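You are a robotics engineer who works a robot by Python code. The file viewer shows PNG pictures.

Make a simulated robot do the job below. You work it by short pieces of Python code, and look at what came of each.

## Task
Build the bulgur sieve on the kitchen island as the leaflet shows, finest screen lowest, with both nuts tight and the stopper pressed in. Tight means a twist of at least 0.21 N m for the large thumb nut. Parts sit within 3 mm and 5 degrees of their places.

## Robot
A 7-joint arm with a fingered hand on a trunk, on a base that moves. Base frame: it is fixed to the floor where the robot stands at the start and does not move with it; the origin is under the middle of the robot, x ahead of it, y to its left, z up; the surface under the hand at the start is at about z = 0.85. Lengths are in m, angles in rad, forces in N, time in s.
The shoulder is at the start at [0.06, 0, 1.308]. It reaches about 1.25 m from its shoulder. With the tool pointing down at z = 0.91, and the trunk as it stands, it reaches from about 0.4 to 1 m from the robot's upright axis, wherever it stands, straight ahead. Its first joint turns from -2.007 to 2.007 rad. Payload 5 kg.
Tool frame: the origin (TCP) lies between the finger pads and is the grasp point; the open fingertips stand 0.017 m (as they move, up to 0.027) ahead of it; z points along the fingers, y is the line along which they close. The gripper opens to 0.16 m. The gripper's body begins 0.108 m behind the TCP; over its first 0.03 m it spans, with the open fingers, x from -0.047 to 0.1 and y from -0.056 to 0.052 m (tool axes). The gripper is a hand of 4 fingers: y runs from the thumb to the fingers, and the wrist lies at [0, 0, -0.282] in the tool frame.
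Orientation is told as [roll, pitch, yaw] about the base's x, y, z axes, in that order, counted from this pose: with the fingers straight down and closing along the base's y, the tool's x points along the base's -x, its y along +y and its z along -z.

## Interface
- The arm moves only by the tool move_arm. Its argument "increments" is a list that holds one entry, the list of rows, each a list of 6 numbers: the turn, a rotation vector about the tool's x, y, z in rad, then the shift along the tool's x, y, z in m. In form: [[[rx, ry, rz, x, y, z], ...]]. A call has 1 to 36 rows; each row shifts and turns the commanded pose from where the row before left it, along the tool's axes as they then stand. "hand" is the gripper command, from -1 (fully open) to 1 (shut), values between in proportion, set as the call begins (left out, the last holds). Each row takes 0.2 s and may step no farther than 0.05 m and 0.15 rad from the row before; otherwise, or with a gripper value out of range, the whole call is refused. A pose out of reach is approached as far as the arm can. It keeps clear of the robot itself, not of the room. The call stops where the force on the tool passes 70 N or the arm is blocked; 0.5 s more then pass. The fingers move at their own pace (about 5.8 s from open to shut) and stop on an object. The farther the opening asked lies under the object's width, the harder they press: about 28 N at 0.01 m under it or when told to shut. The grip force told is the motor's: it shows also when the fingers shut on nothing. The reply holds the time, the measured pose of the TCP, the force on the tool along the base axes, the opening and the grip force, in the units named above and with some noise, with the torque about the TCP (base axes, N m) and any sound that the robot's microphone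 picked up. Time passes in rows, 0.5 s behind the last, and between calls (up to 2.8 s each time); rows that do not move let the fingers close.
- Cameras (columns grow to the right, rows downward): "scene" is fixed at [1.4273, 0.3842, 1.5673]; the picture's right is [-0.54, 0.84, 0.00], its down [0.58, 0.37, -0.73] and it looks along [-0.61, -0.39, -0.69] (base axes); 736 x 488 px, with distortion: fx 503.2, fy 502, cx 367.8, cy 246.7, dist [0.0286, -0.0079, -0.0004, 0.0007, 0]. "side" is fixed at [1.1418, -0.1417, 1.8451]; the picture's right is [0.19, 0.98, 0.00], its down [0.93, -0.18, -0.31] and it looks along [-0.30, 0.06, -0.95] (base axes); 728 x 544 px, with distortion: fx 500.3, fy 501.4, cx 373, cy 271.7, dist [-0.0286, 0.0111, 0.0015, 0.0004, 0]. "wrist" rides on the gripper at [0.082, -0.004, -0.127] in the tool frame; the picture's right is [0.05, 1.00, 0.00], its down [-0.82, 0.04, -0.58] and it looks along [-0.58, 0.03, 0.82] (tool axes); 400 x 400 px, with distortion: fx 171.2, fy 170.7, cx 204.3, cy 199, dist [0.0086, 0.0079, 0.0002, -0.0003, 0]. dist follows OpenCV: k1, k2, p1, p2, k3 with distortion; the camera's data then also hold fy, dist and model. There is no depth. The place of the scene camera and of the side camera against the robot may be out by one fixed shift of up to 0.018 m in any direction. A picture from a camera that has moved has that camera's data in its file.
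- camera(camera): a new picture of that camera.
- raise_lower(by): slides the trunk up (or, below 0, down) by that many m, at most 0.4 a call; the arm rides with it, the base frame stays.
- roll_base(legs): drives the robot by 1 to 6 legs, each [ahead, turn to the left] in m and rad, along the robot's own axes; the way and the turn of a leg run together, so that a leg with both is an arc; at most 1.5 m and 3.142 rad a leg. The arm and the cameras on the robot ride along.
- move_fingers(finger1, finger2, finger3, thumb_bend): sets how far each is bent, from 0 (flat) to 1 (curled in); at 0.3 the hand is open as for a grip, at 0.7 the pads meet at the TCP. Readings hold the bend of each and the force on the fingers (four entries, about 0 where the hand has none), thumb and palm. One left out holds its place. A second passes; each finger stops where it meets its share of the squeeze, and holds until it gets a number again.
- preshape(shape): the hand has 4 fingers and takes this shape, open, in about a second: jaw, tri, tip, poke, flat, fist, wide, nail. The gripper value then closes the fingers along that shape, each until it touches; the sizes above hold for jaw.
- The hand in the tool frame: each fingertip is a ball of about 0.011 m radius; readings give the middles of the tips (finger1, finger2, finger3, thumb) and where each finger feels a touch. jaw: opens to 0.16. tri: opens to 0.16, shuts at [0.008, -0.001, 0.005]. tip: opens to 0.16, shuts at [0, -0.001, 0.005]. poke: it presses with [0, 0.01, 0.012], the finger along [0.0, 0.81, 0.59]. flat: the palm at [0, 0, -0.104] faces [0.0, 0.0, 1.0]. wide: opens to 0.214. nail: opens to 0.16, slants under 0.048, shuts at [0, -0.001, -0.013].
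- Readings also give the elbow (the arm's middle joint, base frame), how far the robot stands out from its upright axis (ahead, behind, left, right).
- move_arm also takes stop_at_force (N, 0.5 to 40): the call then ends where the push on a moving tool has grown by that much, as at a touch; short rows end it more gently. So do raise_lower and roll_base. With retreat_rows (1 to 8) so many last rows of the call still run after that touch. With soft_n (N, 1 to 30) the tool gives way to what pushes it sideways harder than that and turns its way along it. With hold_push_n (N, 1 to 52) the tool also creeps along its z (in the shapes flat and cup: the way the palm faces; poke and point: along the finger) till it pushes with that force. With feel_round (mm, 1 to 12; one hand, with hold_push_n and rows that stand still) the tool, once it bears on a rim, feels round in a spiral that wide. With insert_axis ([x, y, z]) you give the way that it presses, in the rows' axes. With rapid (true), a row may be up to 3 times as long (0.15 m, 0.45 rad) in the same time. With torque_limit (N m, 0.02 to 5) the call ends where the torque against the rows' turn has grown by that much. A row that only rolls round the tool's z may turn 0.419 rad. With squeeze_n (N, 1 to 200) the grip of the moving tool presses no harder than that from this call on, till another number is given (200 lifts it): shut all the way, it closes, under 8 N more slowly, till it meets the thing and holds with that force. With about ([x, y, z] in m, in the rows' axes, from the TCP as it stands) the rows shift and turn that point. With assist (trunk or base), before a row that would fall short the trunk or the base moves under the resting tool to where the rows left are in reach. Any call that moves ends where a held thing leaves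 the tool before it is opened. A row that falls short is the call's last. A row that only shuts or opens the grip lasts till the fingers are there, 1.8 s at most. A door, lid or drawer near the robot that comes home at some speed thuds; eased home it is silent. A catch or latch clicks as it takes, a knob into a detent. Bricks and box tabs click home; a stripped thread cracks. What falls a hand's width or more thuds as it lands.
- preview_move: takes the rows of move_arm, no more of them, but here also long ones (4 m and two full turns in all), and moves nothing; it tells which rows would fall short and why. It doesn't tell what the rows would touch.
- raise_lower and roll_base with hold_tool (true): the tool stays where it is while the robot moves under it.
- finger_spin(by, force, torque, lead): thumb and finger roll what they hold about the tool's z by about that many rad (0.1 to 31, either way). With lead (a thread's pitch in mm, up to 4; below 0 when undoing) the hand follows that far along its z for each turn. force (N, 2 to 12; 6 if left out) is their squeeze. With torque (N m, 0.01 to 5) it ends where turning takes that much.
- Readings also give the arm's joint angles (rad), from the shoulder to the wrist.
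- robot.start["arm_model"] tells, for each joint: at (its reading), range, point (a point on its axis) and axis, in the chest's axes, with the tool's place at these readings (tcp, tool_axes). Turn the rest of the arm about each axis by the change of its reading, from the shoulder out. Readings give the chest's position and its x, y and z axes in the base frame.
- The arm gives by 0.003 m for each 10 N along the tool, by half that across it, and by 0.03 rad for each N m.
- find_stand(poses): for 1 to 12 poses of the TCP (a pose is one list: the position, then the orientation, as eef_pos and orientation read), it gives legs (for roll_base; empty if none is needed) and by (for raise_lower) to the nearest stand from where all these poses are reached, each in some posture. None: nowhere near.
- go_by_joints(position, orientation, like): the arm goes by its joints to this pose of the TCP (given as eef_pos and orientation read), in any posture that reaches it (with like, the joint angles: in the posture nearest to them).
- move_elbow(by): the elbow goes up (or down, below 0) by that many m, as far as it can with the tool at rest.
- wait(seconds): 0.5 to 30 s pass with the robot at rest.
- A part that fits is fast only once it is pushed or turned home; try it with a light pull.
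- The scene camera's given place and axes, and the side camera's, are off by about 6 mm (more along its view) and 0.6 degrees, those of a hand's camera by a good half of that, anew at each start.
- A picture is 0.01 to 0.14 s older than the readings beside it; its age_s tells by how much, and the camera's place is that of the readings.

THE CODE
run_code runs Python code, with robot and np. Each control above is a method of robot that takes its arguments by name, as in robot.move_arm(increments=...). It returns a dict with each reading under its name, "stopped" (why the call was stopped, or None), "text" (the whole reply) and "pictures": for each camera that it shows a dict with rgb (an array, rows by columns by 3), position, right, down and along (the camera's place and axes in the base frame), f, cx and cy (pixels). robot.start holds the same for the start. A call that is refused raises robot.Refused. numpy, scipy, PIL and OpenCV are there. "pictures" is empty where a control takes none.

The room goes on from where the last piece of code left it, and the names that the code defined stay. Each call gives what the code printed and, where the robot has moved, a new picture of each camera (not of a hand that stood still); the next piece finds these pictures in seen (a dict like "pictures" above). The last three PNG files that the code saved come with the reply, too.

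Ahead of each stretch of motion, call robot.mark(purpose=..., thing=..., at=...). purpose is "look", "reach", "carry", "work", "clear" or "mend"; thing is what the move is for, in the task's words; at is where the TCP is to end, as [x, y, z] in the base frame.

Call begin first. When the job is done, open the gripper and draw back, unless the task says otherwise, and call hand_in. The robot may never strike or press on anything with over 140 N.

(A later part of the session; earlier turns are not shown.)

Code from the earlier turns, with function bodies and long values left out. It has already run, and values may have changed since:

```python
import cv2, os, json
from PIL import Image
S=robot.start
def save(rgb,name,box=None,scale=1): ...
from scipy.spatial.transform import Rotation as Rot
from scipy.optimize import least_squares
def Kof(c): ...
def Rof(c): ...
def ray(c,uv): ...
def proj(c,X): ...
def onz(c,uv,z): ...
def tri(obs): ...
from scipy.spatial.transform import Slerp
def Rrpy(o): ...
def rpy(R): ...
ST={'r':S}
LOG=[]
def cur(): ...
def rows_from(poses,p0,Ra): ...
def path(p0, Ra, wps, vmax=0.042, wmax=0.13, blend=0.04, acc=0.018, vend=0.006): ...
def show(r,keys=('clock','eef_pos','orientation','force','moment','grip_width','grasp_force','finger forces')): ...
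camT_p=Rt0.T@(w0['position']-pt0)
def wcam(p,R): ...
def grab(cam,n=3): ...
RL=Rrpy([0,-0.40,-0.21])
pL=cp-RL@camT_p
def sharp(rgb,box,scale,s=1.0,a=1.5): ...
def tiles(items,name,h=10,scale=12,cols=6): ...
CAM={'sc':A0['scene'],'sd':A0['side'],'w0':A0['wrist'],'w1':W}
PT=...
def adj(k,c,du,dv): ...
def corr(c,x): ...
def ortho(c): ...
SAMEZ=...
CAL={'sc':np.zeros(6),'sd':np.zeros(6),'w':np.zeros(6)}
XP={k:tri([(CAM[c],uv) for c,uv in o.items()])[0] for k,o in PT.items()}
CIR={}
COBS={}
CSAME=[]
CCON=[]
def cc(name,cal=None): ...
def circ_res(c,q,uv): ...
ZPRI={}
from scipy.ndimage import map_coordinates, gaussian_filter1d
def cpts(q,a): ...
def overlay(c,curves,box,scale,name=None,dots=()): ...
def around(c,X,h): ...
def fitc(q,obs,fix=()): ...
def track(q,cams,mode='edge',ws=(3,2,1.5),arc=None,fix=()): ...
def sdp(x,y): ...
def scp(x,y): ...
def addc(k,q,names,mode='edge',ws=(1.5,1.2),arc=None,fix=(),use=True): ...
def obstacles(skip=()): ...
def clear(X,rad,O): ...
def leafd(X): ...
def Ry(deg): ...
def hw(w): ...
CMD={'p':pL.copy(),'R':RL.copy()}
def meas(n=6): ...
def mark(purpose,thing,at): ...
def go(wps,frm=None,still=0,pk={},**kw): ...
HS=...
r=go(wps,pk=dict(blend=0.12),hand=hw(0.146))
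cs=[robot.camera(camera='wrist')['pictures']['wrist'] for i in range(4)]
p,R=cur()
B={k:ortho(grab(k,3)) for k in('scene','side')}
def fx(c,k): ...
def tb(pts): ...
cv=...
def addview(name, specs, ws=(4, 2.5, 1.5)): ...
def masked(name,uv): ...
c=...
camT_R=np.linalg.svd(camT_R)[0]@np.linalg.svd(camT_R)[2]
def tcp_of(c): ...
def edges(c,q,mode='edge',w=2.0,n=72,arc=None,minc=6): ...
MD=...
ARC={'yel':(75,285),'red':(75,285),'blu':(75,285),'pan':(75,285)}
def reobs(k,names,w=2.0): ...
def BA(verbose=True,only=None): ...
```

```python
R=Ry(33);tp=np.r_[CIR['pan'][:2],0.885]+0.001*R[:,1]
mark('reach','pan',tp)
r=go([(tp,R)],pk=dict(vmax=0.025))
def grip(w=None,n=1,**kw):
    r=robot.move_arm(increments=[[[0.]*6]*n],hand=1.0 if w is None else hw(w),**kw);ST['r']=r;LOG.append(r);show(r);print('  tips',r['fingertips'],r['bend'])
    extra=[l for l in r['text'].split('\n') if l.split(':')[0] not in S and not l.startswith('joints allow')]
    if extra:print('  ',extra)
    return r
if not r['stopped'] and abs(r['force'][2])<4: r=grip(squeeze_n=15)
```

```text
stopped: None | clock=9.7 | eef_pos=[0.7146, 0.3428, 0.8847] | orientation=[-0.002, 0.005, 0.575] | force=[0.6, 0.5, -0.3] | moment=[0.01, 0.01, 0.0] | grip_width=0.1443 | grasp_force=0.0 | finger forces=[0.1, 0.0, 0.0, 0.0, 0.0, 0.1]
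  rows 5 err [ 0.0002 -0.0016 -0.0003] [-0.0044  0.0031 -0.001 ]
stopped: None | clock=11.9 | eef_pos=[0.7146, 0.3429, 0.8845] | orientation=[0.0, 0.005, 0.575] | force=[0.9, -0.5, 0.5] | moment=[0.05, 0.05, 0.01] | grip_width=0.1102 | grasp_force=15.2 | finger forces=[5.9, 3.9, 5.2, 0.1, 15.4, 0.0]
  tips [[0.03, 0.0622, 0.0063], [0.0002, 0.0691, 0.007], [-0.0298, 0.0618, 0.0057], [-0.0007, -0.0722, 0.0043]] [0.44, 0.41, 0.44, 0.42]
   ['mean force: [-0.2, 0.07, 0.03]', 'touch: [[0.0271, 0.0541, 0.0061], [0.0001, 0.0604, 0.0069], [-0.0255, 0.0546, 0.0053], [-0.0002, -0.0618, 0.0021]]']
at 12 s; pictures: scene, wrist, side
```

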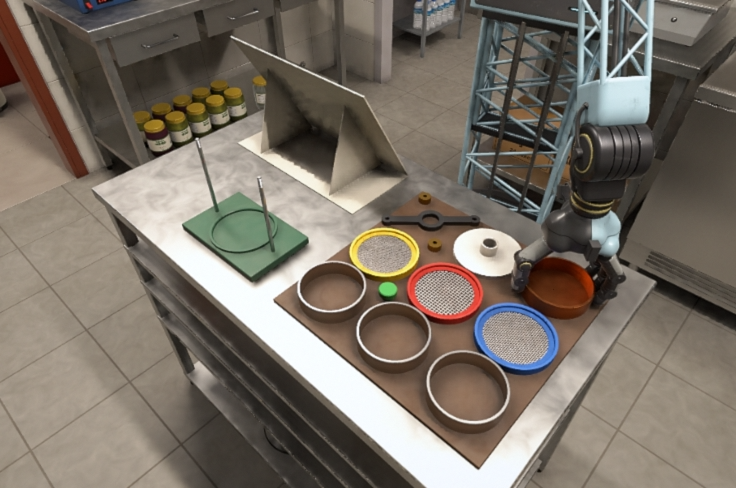

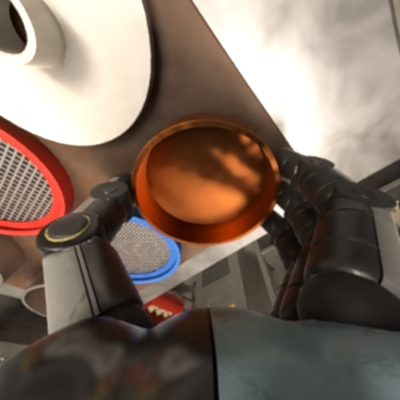

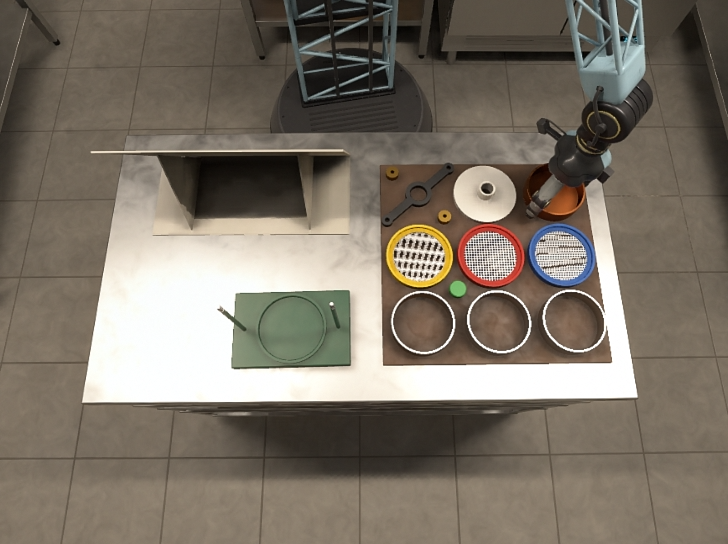

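```python
CAM['w3']=ortho(grab('wrist',3));G3=r
def base_c(): return (np.mean([XP[k] for k in('b0','b1','b2','b3')],0))
bc=base_c();print(bc)
R=Ry(48);tp=np.r_[bc[:2],0.925]+0.001*R[:,1]
p0=CMD['p']
wps=[(p0+[0,0,0.13],Ry(33)),([0.89,-0.03,1.115],Ry(45)),(np.r_[tp[:2],1.115],R),(np.r_[tp[:2],1.03],R)]
ps=path(CMD['p'],CMD['R'],wps,blend=0.05)
O={'rods':obstacles()['rods']}
def disc(p,R,rad,zs): 
    a=np.linspace(0,2*np.pi,48,endpoint=False);return np.vstack([p+np.c_[rr*np.cos(a),rr*np.sin(a),0*a+z]@R.T for z in zs for rr in(rad,rad*.75,rad/2,rad/4)])
print([(round(float(leafd(p+HS@R_.T).min()),3),clear(disc(p,R_,.062,[0,.03]),0,O)[0],clear(p+HS@R_.T,.015,O)[0]) for p,R_ in ps])
mark('carry','pan',np.r_[tp[:2],0.897])
r=go(wps[:-1]+[(tp,R)],pk=dict(blend=0.045),still=2)
print(r['fingertips'],r['joint angles'])
```

```text
[ 0.9057 -0.2493  0.8685]
[(0.387, 0.4771, 0.4329), (0.386, 0.4771, 0.4329), (0.381, 0.4759, 0.4318), (0.367, 0.4613, 0.4173), (0.346, 0.4298, 0.3864), (0.317, 0.3892, 0.3466), (0.282, 0.3488, 0.3071), (0.25, 0.3084, 0.2677), (0.222, 0.2681, 0.229), (0.199, 0.2276, 0.1913), (0.183, 0.1874, 0.1554), (0.177, 0.1481, 0.1224), (0.182, 0.1102, 0.0949), (0.161, 0.0747, 0.0739), (0.142, 0.0451, 0.0602), (0.13, 0.0369, 0.0609), (0.13, 0.0369, 0.0798), (0.14, 0.0369, 0.0825), (0.149, 0.0326, 0.0668), (0.157, 0.0256, 0.0511), (0.159, 0.0258, 0.0438), (0.162, 0.0258, 0.0438), (0.164, 0.0258, 0.0438)]
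stopped: None | clock=17.6 | eef_pos=[0.9052, -0.2507, 0.9246] | orientation=[-0.005, 0.0, 0.839] | force=[-0.3, 0.0, -1.6] | moment=[0.02, 0.03, 0.02] | grip_width=0.1093 | grasp_force=14.8 | finger forces=[6.3, 4.3, 5.4, 0.0, 16.2, 0.1]
  rows 28 err [ 0.0003 -0.002  -0.0004] [-0.0033 -0.0037  0.0012]
   ['mean force: [0.14, -0.28, -2.16]', 'touch: [[0.0279, 0.054, 0.0068], [0.0002, 0.0601, 0.0073], [-0.0262, 0.0551, 0.0055], [0.0003, -0.0624, 0.0016]]']
[[0.03, 0.0622, 0.0063], [0.0002, 0.0691, 0.007], [-0.0298, 0.0618, 0.0057], [-0.0007, -0.0722, 0.0043]] [0.408, 1.223, 0.264, 0.995, -0.307, 0.953, -2.546]
at 18 s; pictures: scene, wrist, side
```

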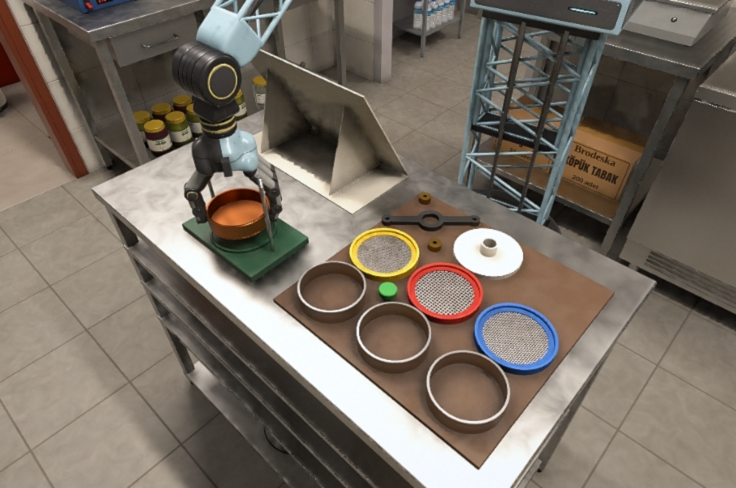

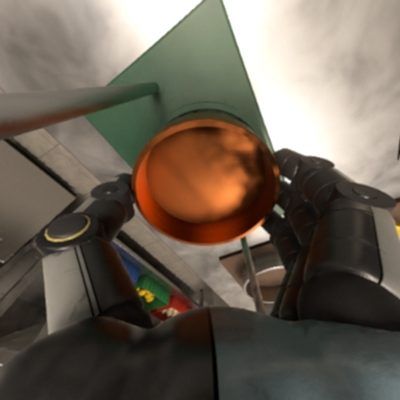

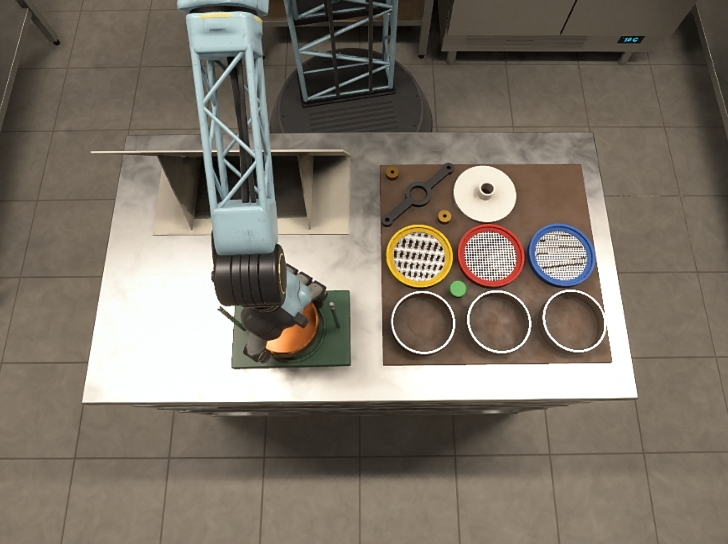

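```python
def snap(name=None,n=3):
    V={k:ortho(grab(k,n)) for k in('scene','side','wrist')}
    if name: CAM[name]=V['wrist']
    V['s']=fx(V['scene'],'sc');V['d']=fx(V['side'],'sd');V['w']=fx(V['wrist'],'w');V['p'],V['R']=tcp_of(V['wrist'])
    print('tcp by camera',V['p'],rpy(V['R']));return V
V=snap('w4')
q=np.r_[V['p'][:2]-0.001*V['R'][:2,1],V['p'][2]+0.007,0.062]
seat=[bc[0],bc[1],bc[2]+0.004,0.064];seato=[bc[0],bc[1],bc[2]+0.004,0.068]
def rodline(k): return np.array([np.r_[XP[k][:2],z] for z in np.linspace(bc[2],XP[k][2],19)])
def bedge(): return np.vstack([np.linspace(XP[a],XP[b],20) for a,b in(('b0','b1'),('b1','b2'),('b2','b3'),('b3','b0'))])
cv=[q,q+[0,0,-0.034,0],seat,seato,np.vstack([rodline('rod1'),rodline('rod2')]),bedge()]
Image.fromarray(np.hstack([overlay(V[k],cv,around(V[k],bc+[0,0,0.03],45),10) for k in 'ds'])).save('a.png')
overlay(V['w'],cv,(40,0,320,300),5,'b.png')
print(q)
for cams,fix in(([V['w']],(3,)),([V['s']],(2,3)),([V['s'],V['d']],(3,))):
    print(track(q,cams,MD['pan'],(2,1.2),arc=(75,285),fix=fix)[:2])
c3=cc('w3');p3,R3=tcp_of(CAM['w3']);q3=track(np.r_[p3[:2],0.8915,0.062],[c3],MD['pan'],(2,1.2),arc=(75,285),fix=(3,))[0];print(q3,R3.T@(q3[:3]-p3))
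```

```text
tcp by camera [ 0.9064 -0.25    0.9244] [-0.0035 -0.002   0.8401]
[ 0.9071 -0.2506  0.9314  0.062 ]
(array([ 0.9061, -0.2504,  0.9316,  0.062 ]), 0.10696213647814572)
(array([ 0.9034, -0.2549,  0.9314,  0.062 ]), 0.1493575156884615)
(array([ 0.9049, -0.2531,  0.9331,  0.062 ]), 0.14260490796607989)
[0.7158 0.3436 0.8922 0.062 ] [ 0.0007 -0.0002 -0.0074]
at 18 s; pictures: a.png, b.png
```

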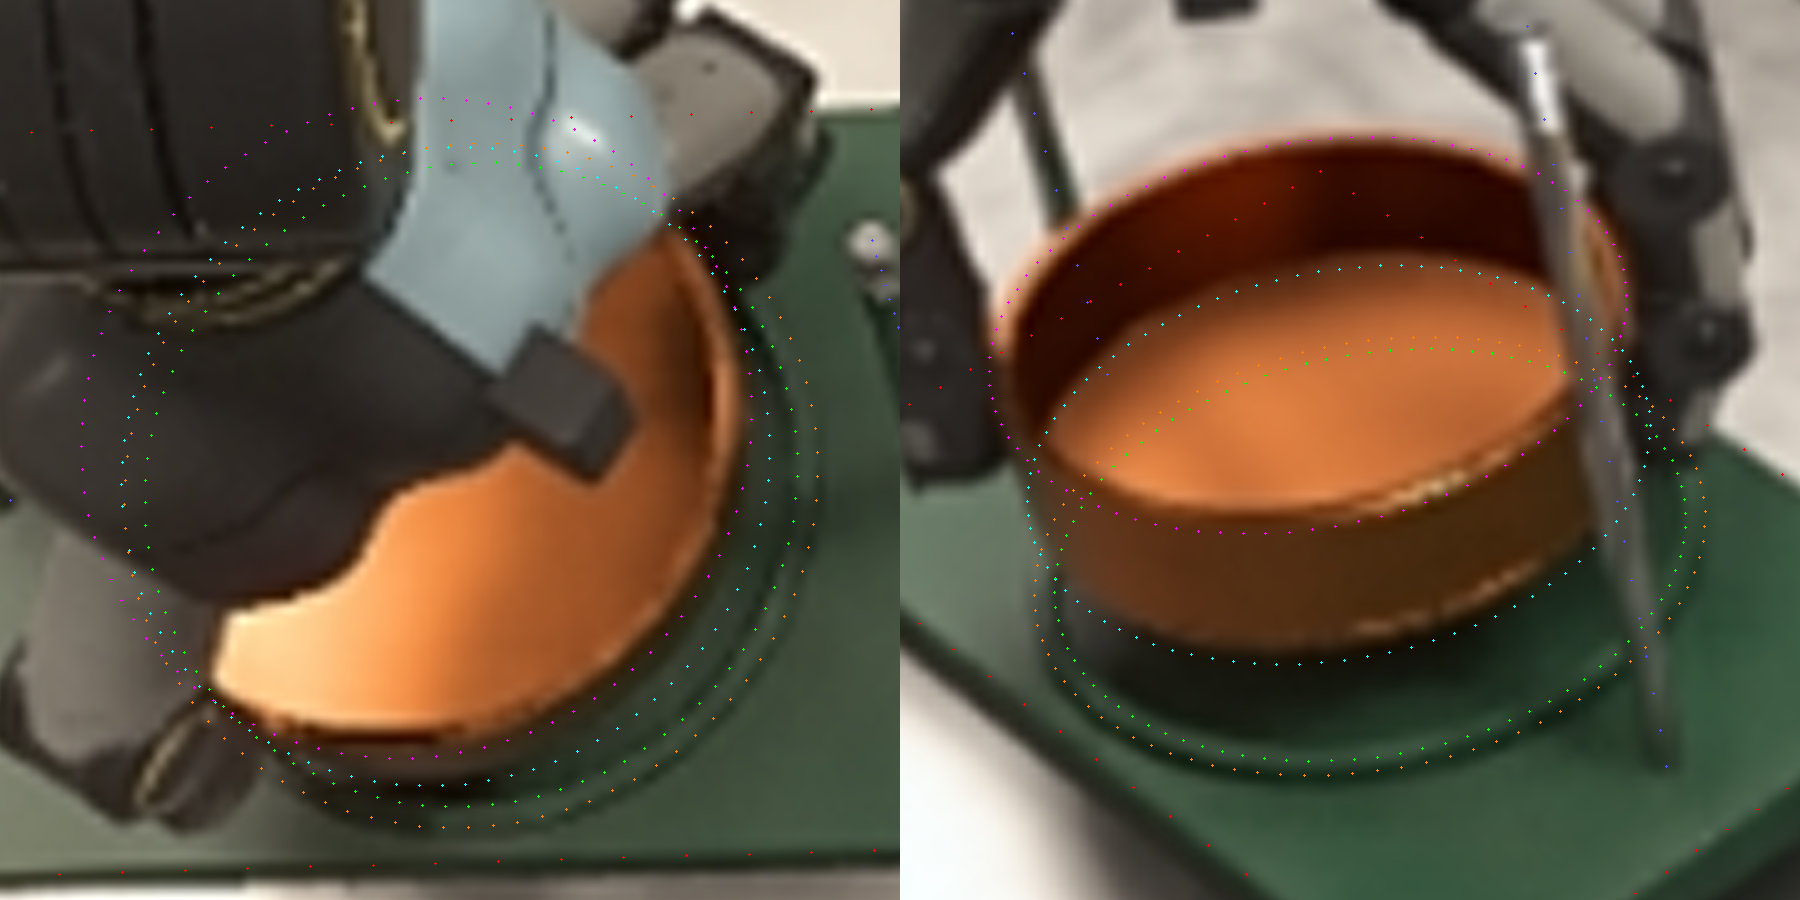

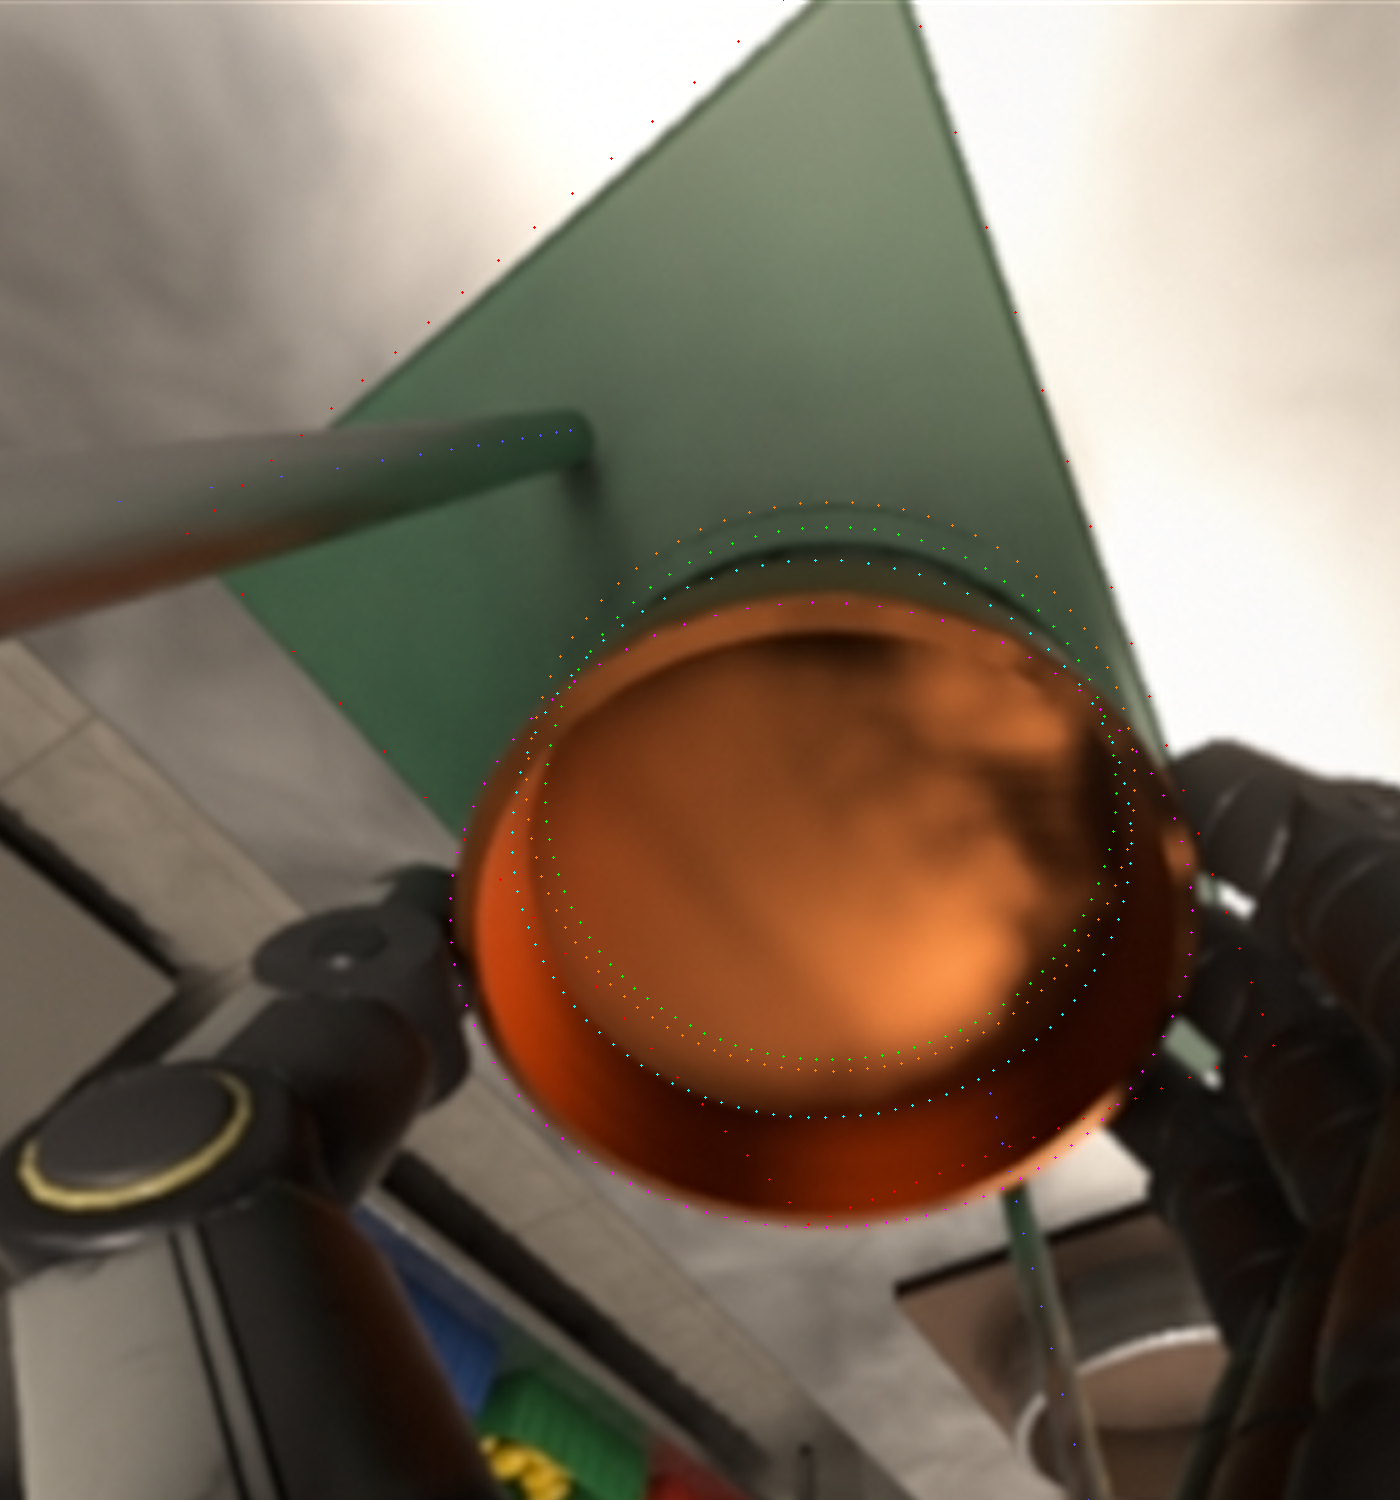

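```python
EXTRA={}   # name: (cam or None, keys, func(cam, *params))
def BA(verbose=True,only=None):
    for k in CAM:
        if k[0]=='w' and k not in CAL: CAL[k]=np.zeros(6)
    ck=list(CAL);pk=list(PT);qk=[k for k in CIR if COBS.get(k)]
    x0=np.concatenate([CAL[k] for k in ck]+[XP[k] for k in pk]+[CIR[k] for k in qk])
    def un(x):
        cal={k:x[6*i:6*i+6] for i,k in enumerate(ck)};o=6*len(ck)
        xp={k:x[o+3*i:o+3*i+3] for i,k in enumerate(pk)};o+=3*len(pk)
        q={k:x[o+4*i:o+4*i+4] for i,k in enumerate(qk)}
        return cal,xp,q
    ic,ip,iq=un(np.arange(len(x0)))
    def cidx(cn): return np.r_[ic['w'],ic[cn]] if cn[0]=='w' else ic[cn[:2]]
    def cam(cn,x): return corr(corr(CAM[cn],x[ic['w']]),x[ic[cn]]) if cn[0]=='w' else corr(CAM[cn],x[ic[cn[:2]]])
    Bk=[]
    for k in pk:
        for cn,uv in PT[k].items(): Bk.append((np.r_[cidx(cn),ip[k]],lambda x,k=k,cn=cn,uv=uv:(proj(cam(cn,x),x[ip[k]])[0]-uv)/0.4))
    for k in qk:
        for cn,uv in COBS[k].items():
            def f(x,k=k,cn=cn,uv=uv):
                e=circ_res(cam(cn,x),x[iq[k]],uv)/0.35;return e/(1+(e/2)**2)**0.25*np.sqrt(min(1,8/len(uv)))
            Bk.append((np.r_[cidx(cn),iq[k]],f))
    for g in SAMEZ:
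        i=np.array([ip[k][2] for k in g]);Bk.append((i,lambda x,i=i:(x[i]-x[i].mean())/0.0003))
    for g in CSAME:
        for j in(2,3):
            i=np.array([iq[k][j] for k in g]);Bk.append((i,lambda x,i=i:(x[i]-x[i].mean())/0.0002))
    al={**ip,**iq}
    for a,b in CCON:
        i,j=al[a][:2],al[b][:2];Bk.append((np.r_[i,j],lambda x,i=i,j=j:(x[i]-x[j])/0.0002))
    for (k,j),(z,s) in ZPRI.items():
        i=al[k][j:j+1];Bk.append((i,lambda x,i=i,z=z,s=s:(x[i]-z)/s))
    for k in ck:
        s=np.array([0.012]*3+[0.01]*3 if k in('sc','sd') else [0.0025]*3+[0.005]*3 if k=='w' else [0.0005]*3+[0.0015]*3)
        Bk.append((ic[k],lambda x,i=ic[k],s=s:x[i]/s))
    EX={}
    for nm,(cn,keys,fn) in EXTRA.items():
        idx=np.concatenate(([cidx(cn)] if cn else [])+[al[k] for k in keys])
        EX[nm]=lambda x,cn=cn,keys=keys,fn=fn:np.ravel(fn(cam(cn,x) if cn else None,*[x[al[k]] for k in keys]))
        Bk.append((idx,EX[nm]))
    x=x0.copy()
    for it in range(5):
        H=np.zeros((len(x),len(x)));g=np.zeros(len(x));cost=0
        for idx,f in Bk:
            e=f(x);J=np.zeros((len(e),len(idx)))
            for j,i in enumerate(idx):
                x[i]+=1e-6;J[:,j]=(f(x)-e)/1e-6;x[i]-=1e-6
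            H[np.ix_(idx,idx)]+=J.T@J;g[idx]+=J.T@e;cost+=e@e/2
        dx=-np.linalg.solve(H,g);x+=dx
        if np.abs(dx).max()<3e-5:break
    cal,xp,q=un(x);CAL.update(cal);XP.update(xp);CIR.update(q)
    scal,sxp,sq=un(np.sqrt(np.diag(np.linalg.inv(H))))
    print('cost',round(cost,1),it)
    if verbose:
        for k in ck:
            if only is None or k in only: print(k,CAL[k],scal[k])
        for k in pk:
            if only is None or k in only: print(k,XP[k],sxp[k],{c:np.round(proj(cc(c),XP[k])[0]-uv,1).tolist() for c,uv in PT[k].items()})
        for k in qk:
            if only is None or k in only: print(k,CIR[k],sq[k],{c:round(float(np.sqrt(np.mean(circ_res(cc(c),CIR[k],uv)**2))),2) for c,uv in COBS[k].items()})
        print({k:round(float(np.sum(f(x)**2)),1) for k,f in EX.items()})
def rod_res(c,X,uv,rad):
    d=ray(c,uv);dh=d[:,:2]/np.linalg.norm(d[:,:2],axis=1)[:,None];v=np.array(X[:2])-c['position'][:2]
    off=dh[:,0]*v[1]-dh[:,1]*v[0];rng=(dh@v)/np.linalg.norm(d[:,:2],axis=1)
    return (np.abs(off)-rad)/(rng*(d@c['along']))*c['f']
def line_edges(c,X,w,minc=5):
    p=proj(c,X);t=np.gradient(p,axis=0);t/=np.linalg.norm(t,axis=1)[:,None];nn=np.c_[t[:,1],-t[:,0]]
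    s=np.arange(-w-3,w+3.01,0.1);img=c['rgb'].astype(np.float32);xy=(p[:,None,:]+s[None,:,None]*nn[:,None,:]);out=[]
    Vv=np.stack([map_coordinates(img[...,k],[xy[...,1],xy[...,0]],order=3,mode='nearest') for k in range(3)],-1)
    for i in range(len(p)):
        if not(3<p[i,0]<img.shape[1]-4 and 3<p[i,1]<img.shape[0]-4):continue
        g=np.linalg.norm(gaussian_filter1d(Vv[i],5,axis=0,order=1),axis=1)*10;j=np.where(np.abs(s)<=w,g,-1).argmax()
        if abs(s[j])<w-.11 and g[j]>minc: out.append(p[i]+s[j]*nn[i])
    return np.array(out).reshape(-1,2)
def rod_edges(c,X,z0,z1,w,rad=0.004):
    v=np.array(X[:2])-c['position'][:2];v/=np.linalg.norm(v);nn=np.array([-v[1],v[0]])
    return [line_edges(c,np.array([np.r_[X[:2]+sg*rad*nn,z] for z in np.linspace(z0,z1,16)]),w) for sg in(-1,1)]
def addrod(cn,k,z0,z1,w):
    a,b=rod_edges(cc(cn),XP[k],z0,z1,w);print(cn,k,len(a),len(b))
    if min(len(a),len(b))>3:
        EXTRA[cn+k]=(cn,[k],lambda c,X,a=a,b=b:np.r_[rod_res(c,X,a,0.004)*np.sqrt(2/len(a)),rod_res(c,X,b,0.004)*np.sqrt(2/len(b))]/0.35)
    return np.vstack([a,b])
CAM['sc4']=V['scene'];CAM['sd4']=V['side']
d1=addrod('w4','rod1',0.89,0.965,4);d2=addrod('w4','rod2',0.925,0.975,2.0)
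for k in('rod1','rod2'):
    for cn in('sc','sd'): addrod(cn,k,0.89,1.02,1.3)
CIR['pan4']=np.array([0.905,-0.252,0.9325,0.062]);ZPRI[('pan4',3)]=(0.062,0.0003)
# the rim's inner edge is the crisp one: dark wall to bright rim on the far side, bright floor to dark rim on the near side
CIR['pan4i']=np.array([0.905,-0.252,0.9325,0.0585]);CCON.append(('pan4','pan4i'))
COBS['pan4']={'w4':edges(cc('w4'),[0.9061,-0.2504,0.9316,0.062],MD['pan'],1.5,96,(75,285))}
COBS['pan4i']={'w4':edges(cc('w4'),[0.9061,-0.2504,0.9316,0.0585],(-.3,-.6,-.3),2,96,(110,250)),'sc4':edges(cc('sc4'),CIR['pan4i'],(-.5,-.4,-.1),1.5,96,(110,265))}
COBS['pan4']['sc4']=edges(cc('sc4'),[0.9049,-0.2531,0.9331,0.062],MD['pan'],1.2,96,(75,285));COBS['pan4']['sd4']=edges(cc('sd4'),[0.9049,-0.2531,0.9331,0.062],MD['pan'],1.2,96,(-45,85))
EXTRA['pz']=(None,['pan4','pan4i'],lambda c,a,b:[(a[2]-b[2])/0.0002])
CIR['seat']=np.r_[bc[:2],bc[2]+0.002,0.0638]
COBS['seat']={cn:edges(cc(cn),CIR['seat'],'dark',1.5,96,(100,260),minc=3) for cn in('sc','sd')}
EXTRA['ctr']=(None,['b0','b1','b2','b3','rod1','rod2','seat'],lambda c,a,b,d,e,r1,r2,s:np.r_[((a+b+d+e)/4-(r1+r2)/2)[:2]/0.0002,(s[:2]-(r1+r2)[:2]/2)/0.0002,(s[2]-a[2]-0.002)/0.001])
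BA(only=['sc','sd','w','w4','rod1','rod2','seat','pan4','pan4i','b0','yel'])
bc=base_c();cv=[CIR['pan4'],CIR['pan4i'],CIR['seat'],np.vstack([rodline('rod1'),rodline('rod2')]),bedge()]
Image.fromarray(np.hstack([overlay(cc(k),cv,around(cc(k),bc+[0,0,0.03],45),10,dots=[COBS[j][k] for j in('pan4','pan4i') if k in COBS[j]]) for k in('sd4','sc4')])).save('a.png')
overlay(cc('w4'),cv,(40,0,320,300),5,'b.png',dots=[d1,d2,COBS['pan4']['w4'],COBS['pan4i']['w4']]);
```

```text
w4 rod1 15 16
w4 rod2 10 16
sc rod1 16 16
sd rod1 16 16
sc rod2 12 16
sd rod2 16 16
cost 130.6 2
sc [ 0.0171 -0.0028  0.0068 -0.0056 -0.0065 -0.0006] [0.0017 0.0024 0.0018 0.0016 0.0014 0.0011]
sd [ 0.01   -0.0101  0.0111  0.0021 -0.0002 -0.0123] [0.0021 0.0021 0.0022 0.0017 0.0016 0.0013]
w [-0.0005 -0.0017 -0.0028  0.0009  0.0029  0.0026] [0.0011 0.0016 0.0017 0.0019 0.0016 0.0014]
w4 [-0.0001 -0.     -0.0003  0.0004 -0.0002  0.0001] [0.0005 0.0005 0.0005 0.0014 0.0015 0.0014]
rod1 [ 0.8918 -0.3388  1.0474] [0.0011 0.0013 0.0022] {'sd': [-0.6, -0.2], 'sc': [0.1, 0.8]}
rod2 [ 0.9189 -0.1574  1.0472] [0.001  0.0013 0.0022] {'sd': [-0.1, 0.1], 'sc': [0.1, 0.3], 'w0': [-0.7, 0.3]}
b0 [ 0.8148 -0.3504  0.8683] [0.0012 0.0015 0.0022] {'sd': [-0.3, -0.1], 'sc': [-0.2, 0.3]}
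yel [0.8035 0.0301 0.8744 0.0682] [0.001  0.0012 0.0022 0.0002] {'sd': 0.12, 'sc': 0.13}
seat [ 0.9053 -0.2482  0.871   0.0638] [0.0011 0.0013 0.0022 0.0004] {'sc': 0.15, 'sd': 0.12}
pan4 [ 0.9046 -0.2511  0.9323  0.0618] [0.001  0.0013 0.0022 0.0002] {'w4': 0.4, 'sc4': 0.38, 'sd4': 0.14}
pan4i [ 0.9048 -0.251   0.9323  0.0575] [0.001  0.0013 0.0022 0.0004] {'w4': 0.93, 'sc4': 0.36}
{'w4rod1': 27.0, 'w4rod2': 17.5, 'scrod1': 3.6, 'sdrod1': 2.1, 'scrod2': 4.3, 'sdrod2': 1.3, 'pz': 0.0, 'ctr': 1.3}
Traceback (most recent call last):
  File "code18", line 100, in <module>
    Image.fromarray(np.hstack([overlay(cc(k),cv,around(cc(k),bc+[0,0,0.03],45),10,dots=[COBS[j][k] for j in('pan4','pan4i') if k in COBS[j]]) for k in('sd4','sc4')])).save('a.png')
                    ~~~~~~~~~^^^^^^^^^^^^^^^^^^^^^^^^^^^^^^^^^^^^^^^^^^^^^^^^^^^^^^^^^^^^^^^^^^^^^^^^^^^^^^^^^^^^^^^^^^^^^^^^^^^^^^^^^^^^^^^^^^^^^^^^^^^^^^^^^^^^^^^^
ValueError: all the input array dimensions except for the concatenation axis must match exactly, but along dimension 0, the array at index 0 has size 900 and the array at index 1 has size 899
at 18 s; pictures: none, as the robot has not moved
```

```python
def around(c,X,h): 
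    u,v=np.round(proj(c,np.array(X)[:3])[0]);return (u-h,v-h,u+h,v+h)
Image.fromarray(np.hstack([overlay(cc(k),cv,around(cc(k),bc+[0,0,0.03],45),10,dots=[COBS[j][k] for j in('pan4','pan4i') if k in COBS[j]]) for k in('sd4','sc4')])).save('a.png')
overlay(cc('w4'),cv,(40,0,320,300),5,'b.png',dots=[d1,d2,COBS['pan4']['w4'],COBS['pan4i']['w4']]);
print(rod_res(cc('w4'),XP['rod1'],d1,0.004),rod_res(cc('w4'),XP['rod2'],d2,0.004))
```

```text
[ 0.014   0.0486  0.0856 -0.035  -0.1528 -0.3473 -0.8578 -1.444  -1.3243 -1.0171  0.4121  4.0828  1.2177 -0.3546 -0.3236 -0.0313 -0.1478 -0.1851 -0.3061
 -0.1043 -0.0681  0.0461 -0.0062  0.0189  0.0394  0.136   0.1454  0.0668  0.1431  0.3729  0.3487] [ 0.6137 -0.6677  0.0313 -0.0652 -1.438  -0.4499 -0.2476  0.0505  0.2501  1.1383  0.6052  0.6037  0.4055  0.3057  0.304   0.4005  0.3987  0.2987  0.3949
 -0.6862 -1.4725 -1.376  -1.6717  0.4823  0.4799  0.6732]
at 18 s; pictures: a.png, b.png
```

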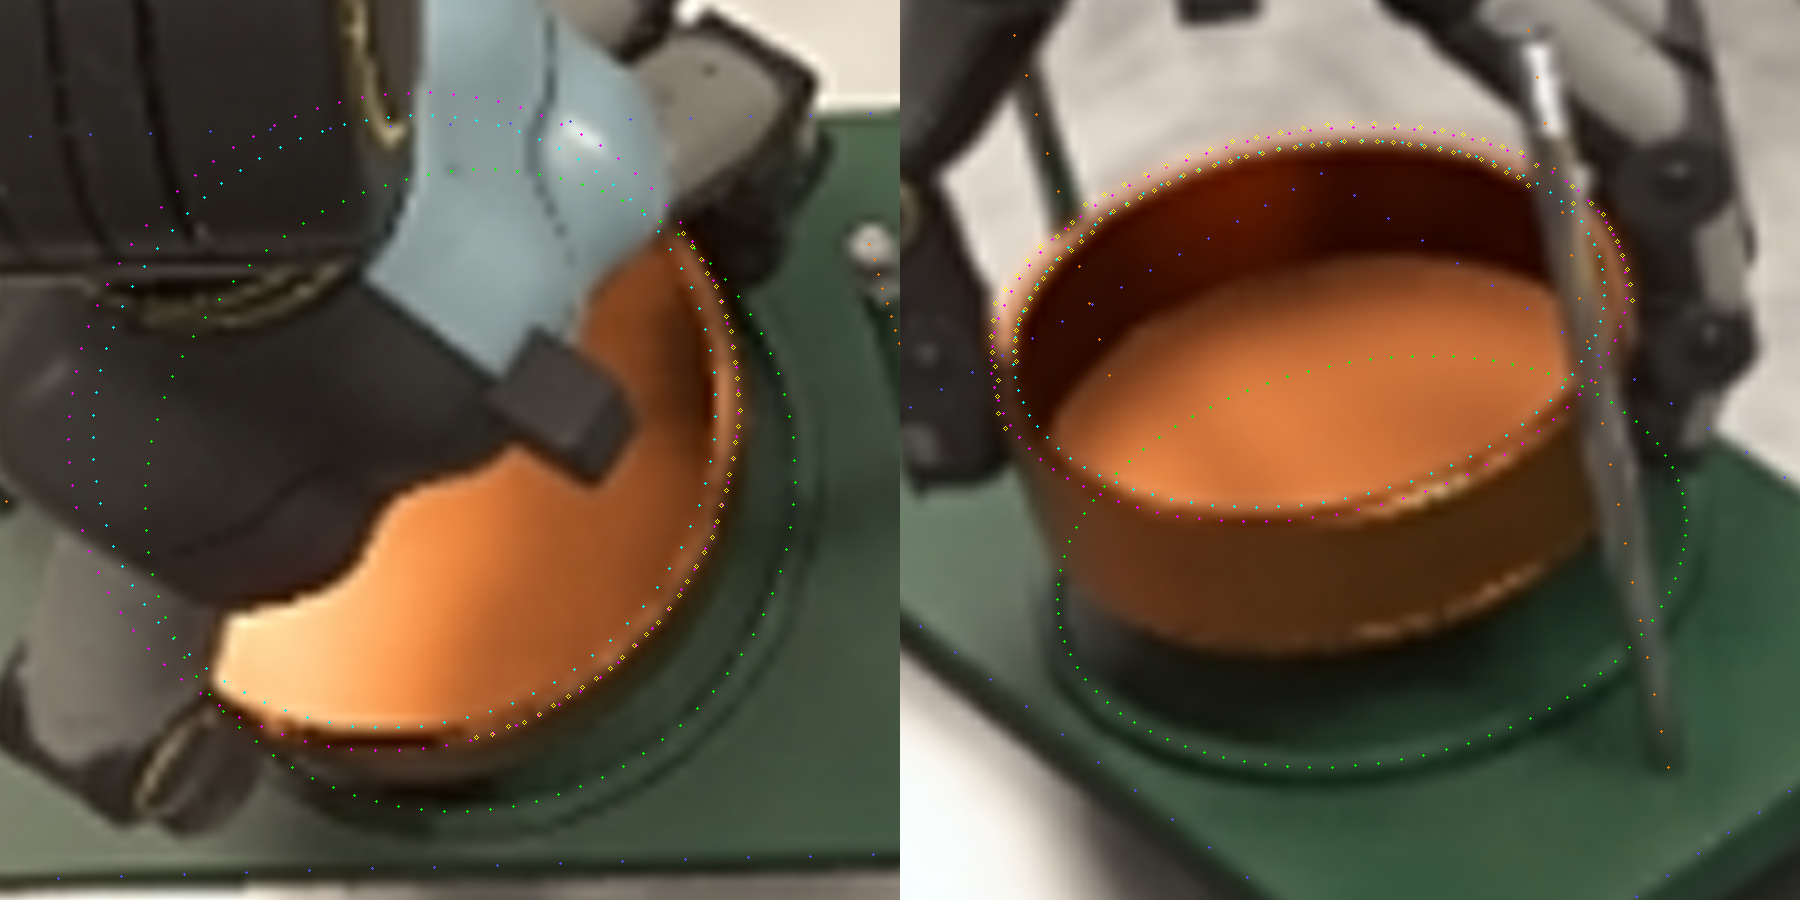

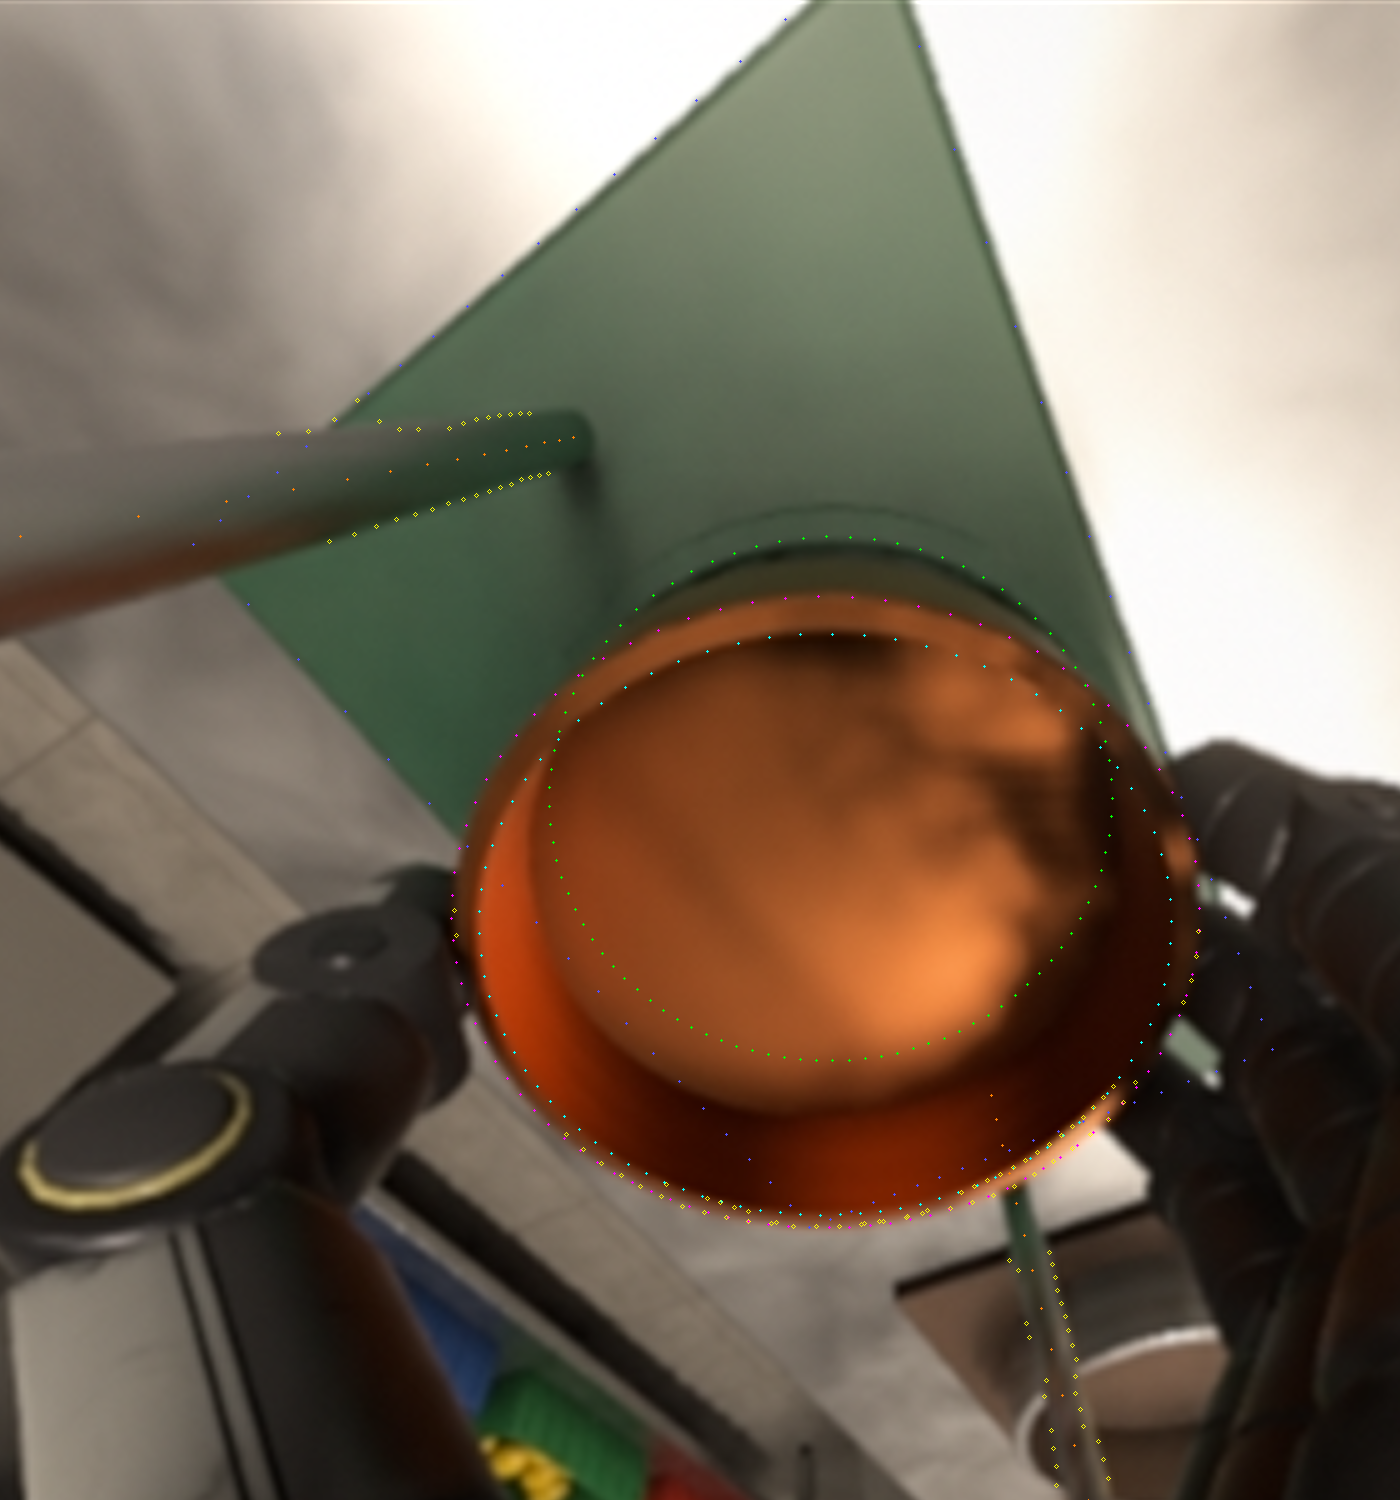

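```python
def lower(dxy,dz,R=None,fine=0.008,step=0.002,f=5,still=2,**kw):
    p0,Ra=CMD['p'],CMD['R'];R=Ra if R is None else R;dxy=np.array(dxy,float)
    coarse=max(dz-fine,0);nc=max(int(np.ceil(coarse/0.005)),1) if coarse>0 or np.any(dxy) else 0;poses=[]
    sl=Slerp([0,1],Rot.from_matrix(np.array([Ra,R])))
    for i in range(nc):
        u=min(1,(i+1)/max(1,nc*0.6));poses.append((p0+np.r_[dxy*u,-coarse*(i+1)/nc],sl(u).as_matrix()))
    nf=int(np.ceil((dz-coarse)/step-1e-6))
    for i in range(nf): poses.append((p0+np.r_[dxy,-coarse-(dz-coarse)*(i+1)/nf],R))
    rows=rows_from(poses,p0,Ra)+[[0.]*6]*still
    if f: kw['stop_at_force']=f
    r=robot.move_arm(increments=[rows],**kw);ST['r']=r;LOG.append(r);show(r)
    print('  ',[l for l in r['text'].split('\n') if l.split(':')[0] not in S and not l.startswith('joints allow')])
    CMD['p'],CMD['R']=poses[-1][0].copy(),R.copy();p,Rm=cur();print('  err',p-CMD['p'])
    if r['stopped']: CMD['p'][2]=p[2]
    return r
mark('carry','pan',CMD['p']+[0.0006,0.0029,-0.032])
r=lower([0.0006,0.0029],0.032)
```

```text
stopped: stopped in row 10: the force on the tool changed by as much as was asked; the commanded pose now lies on the row's line, as far along as the tool got | clock=20.2 | eef_pos=[0.9068, -0.2461, 0.8972] | orientation=[-0.003, 0.0, 0.839] | force=[0.9, 0.5, -1.7] | moment=[0.04, 0.06, -0.03] | grip_width=0.1086 | grasp_force=15.5 | finger forces=[6.6, 4.0, 5.6, 0.0, 16.0, 0.1]
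   ['touch: [[0.0285, 0.0539, 0.0061], [0.0009, 0.0602, 0.0057], [-0.0256, 0.0547, 0.0058], [-0.0008, -0.0618, 0.0013]]', "stopped in row 10: the force on the tool changed by as much as was asked; the commanded pose now lies on the row's line, as far along as the tool got"]
  err [ 0.0013 -0.0003  0.0042]
at 20 s; pictures: scene, wrist, side
```

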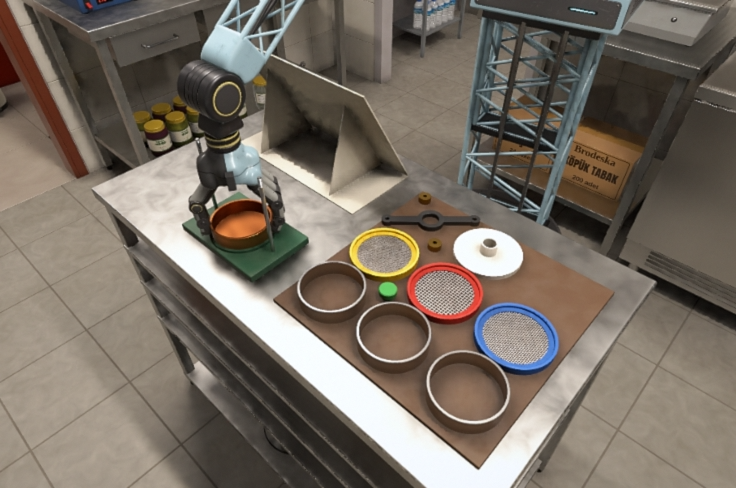

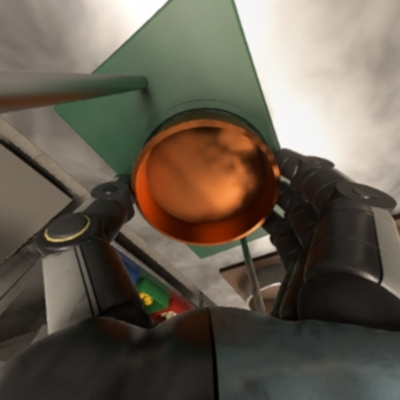

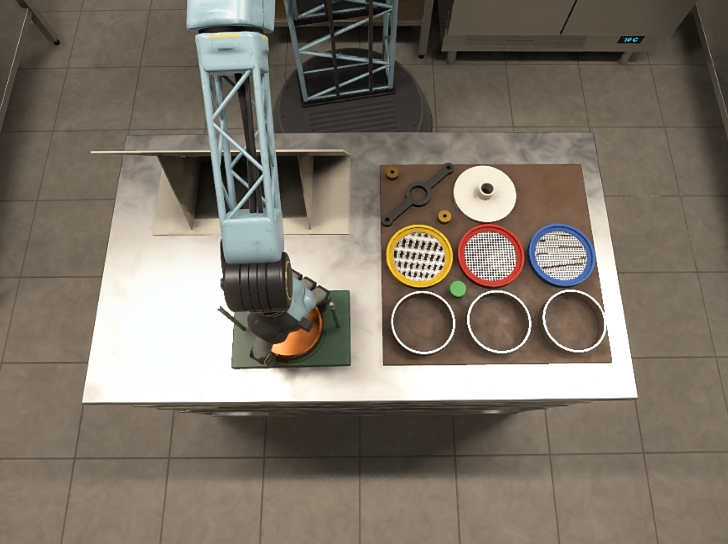

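```python
V=snap()
q=np.r_[CIR['seat'][:2],0.904,0.062]
def fitparts(q,specs,ws=(2,1.3,1.0),fix=(3,)):
    q=np.array(q,float)
    for w in ws:
        obs=[(c,edges(c,q,m,w,96,a)) for c,m,a in specs];q,e=fitc(q,obs,fix)
    return q,round(e,2),[o[1] for o in obs]
q1,e,o=fitparts(q,[(V['w'],MD['pan'],(75,285)),(V['s'],MD['pan'],(75,285)),(V['d'],MD['pan'],(-45,85))]);print(q1,e,CIR['seat'])
cv=[q1,q1+[0,0,-0.033,0],np.r_[CIR['seat'][:2],0.8725,0.0638],np.r_[CIR['seat'][:2],0.8725,0.068]]
Image.fromarray(np.hstack([overlay(V[k],cv,around(V[k],bc+[0,0,0.02],45),10) for k in 'ds'])).save('a.png')
overlay(V['w'],cv,(100,70,320,270),6,'b.png');
```

```text
tcp by camera [ 0.907  -0.2459  0.8972] [-0.0027 -0.0013  0.8392]
[ 0.9057 -0.2468  0.9048  0.062 ] 0.16 [ 0.9053 -0.2482  0.871   0.0638]
at 20 s; pictures: a.png, b.png
```

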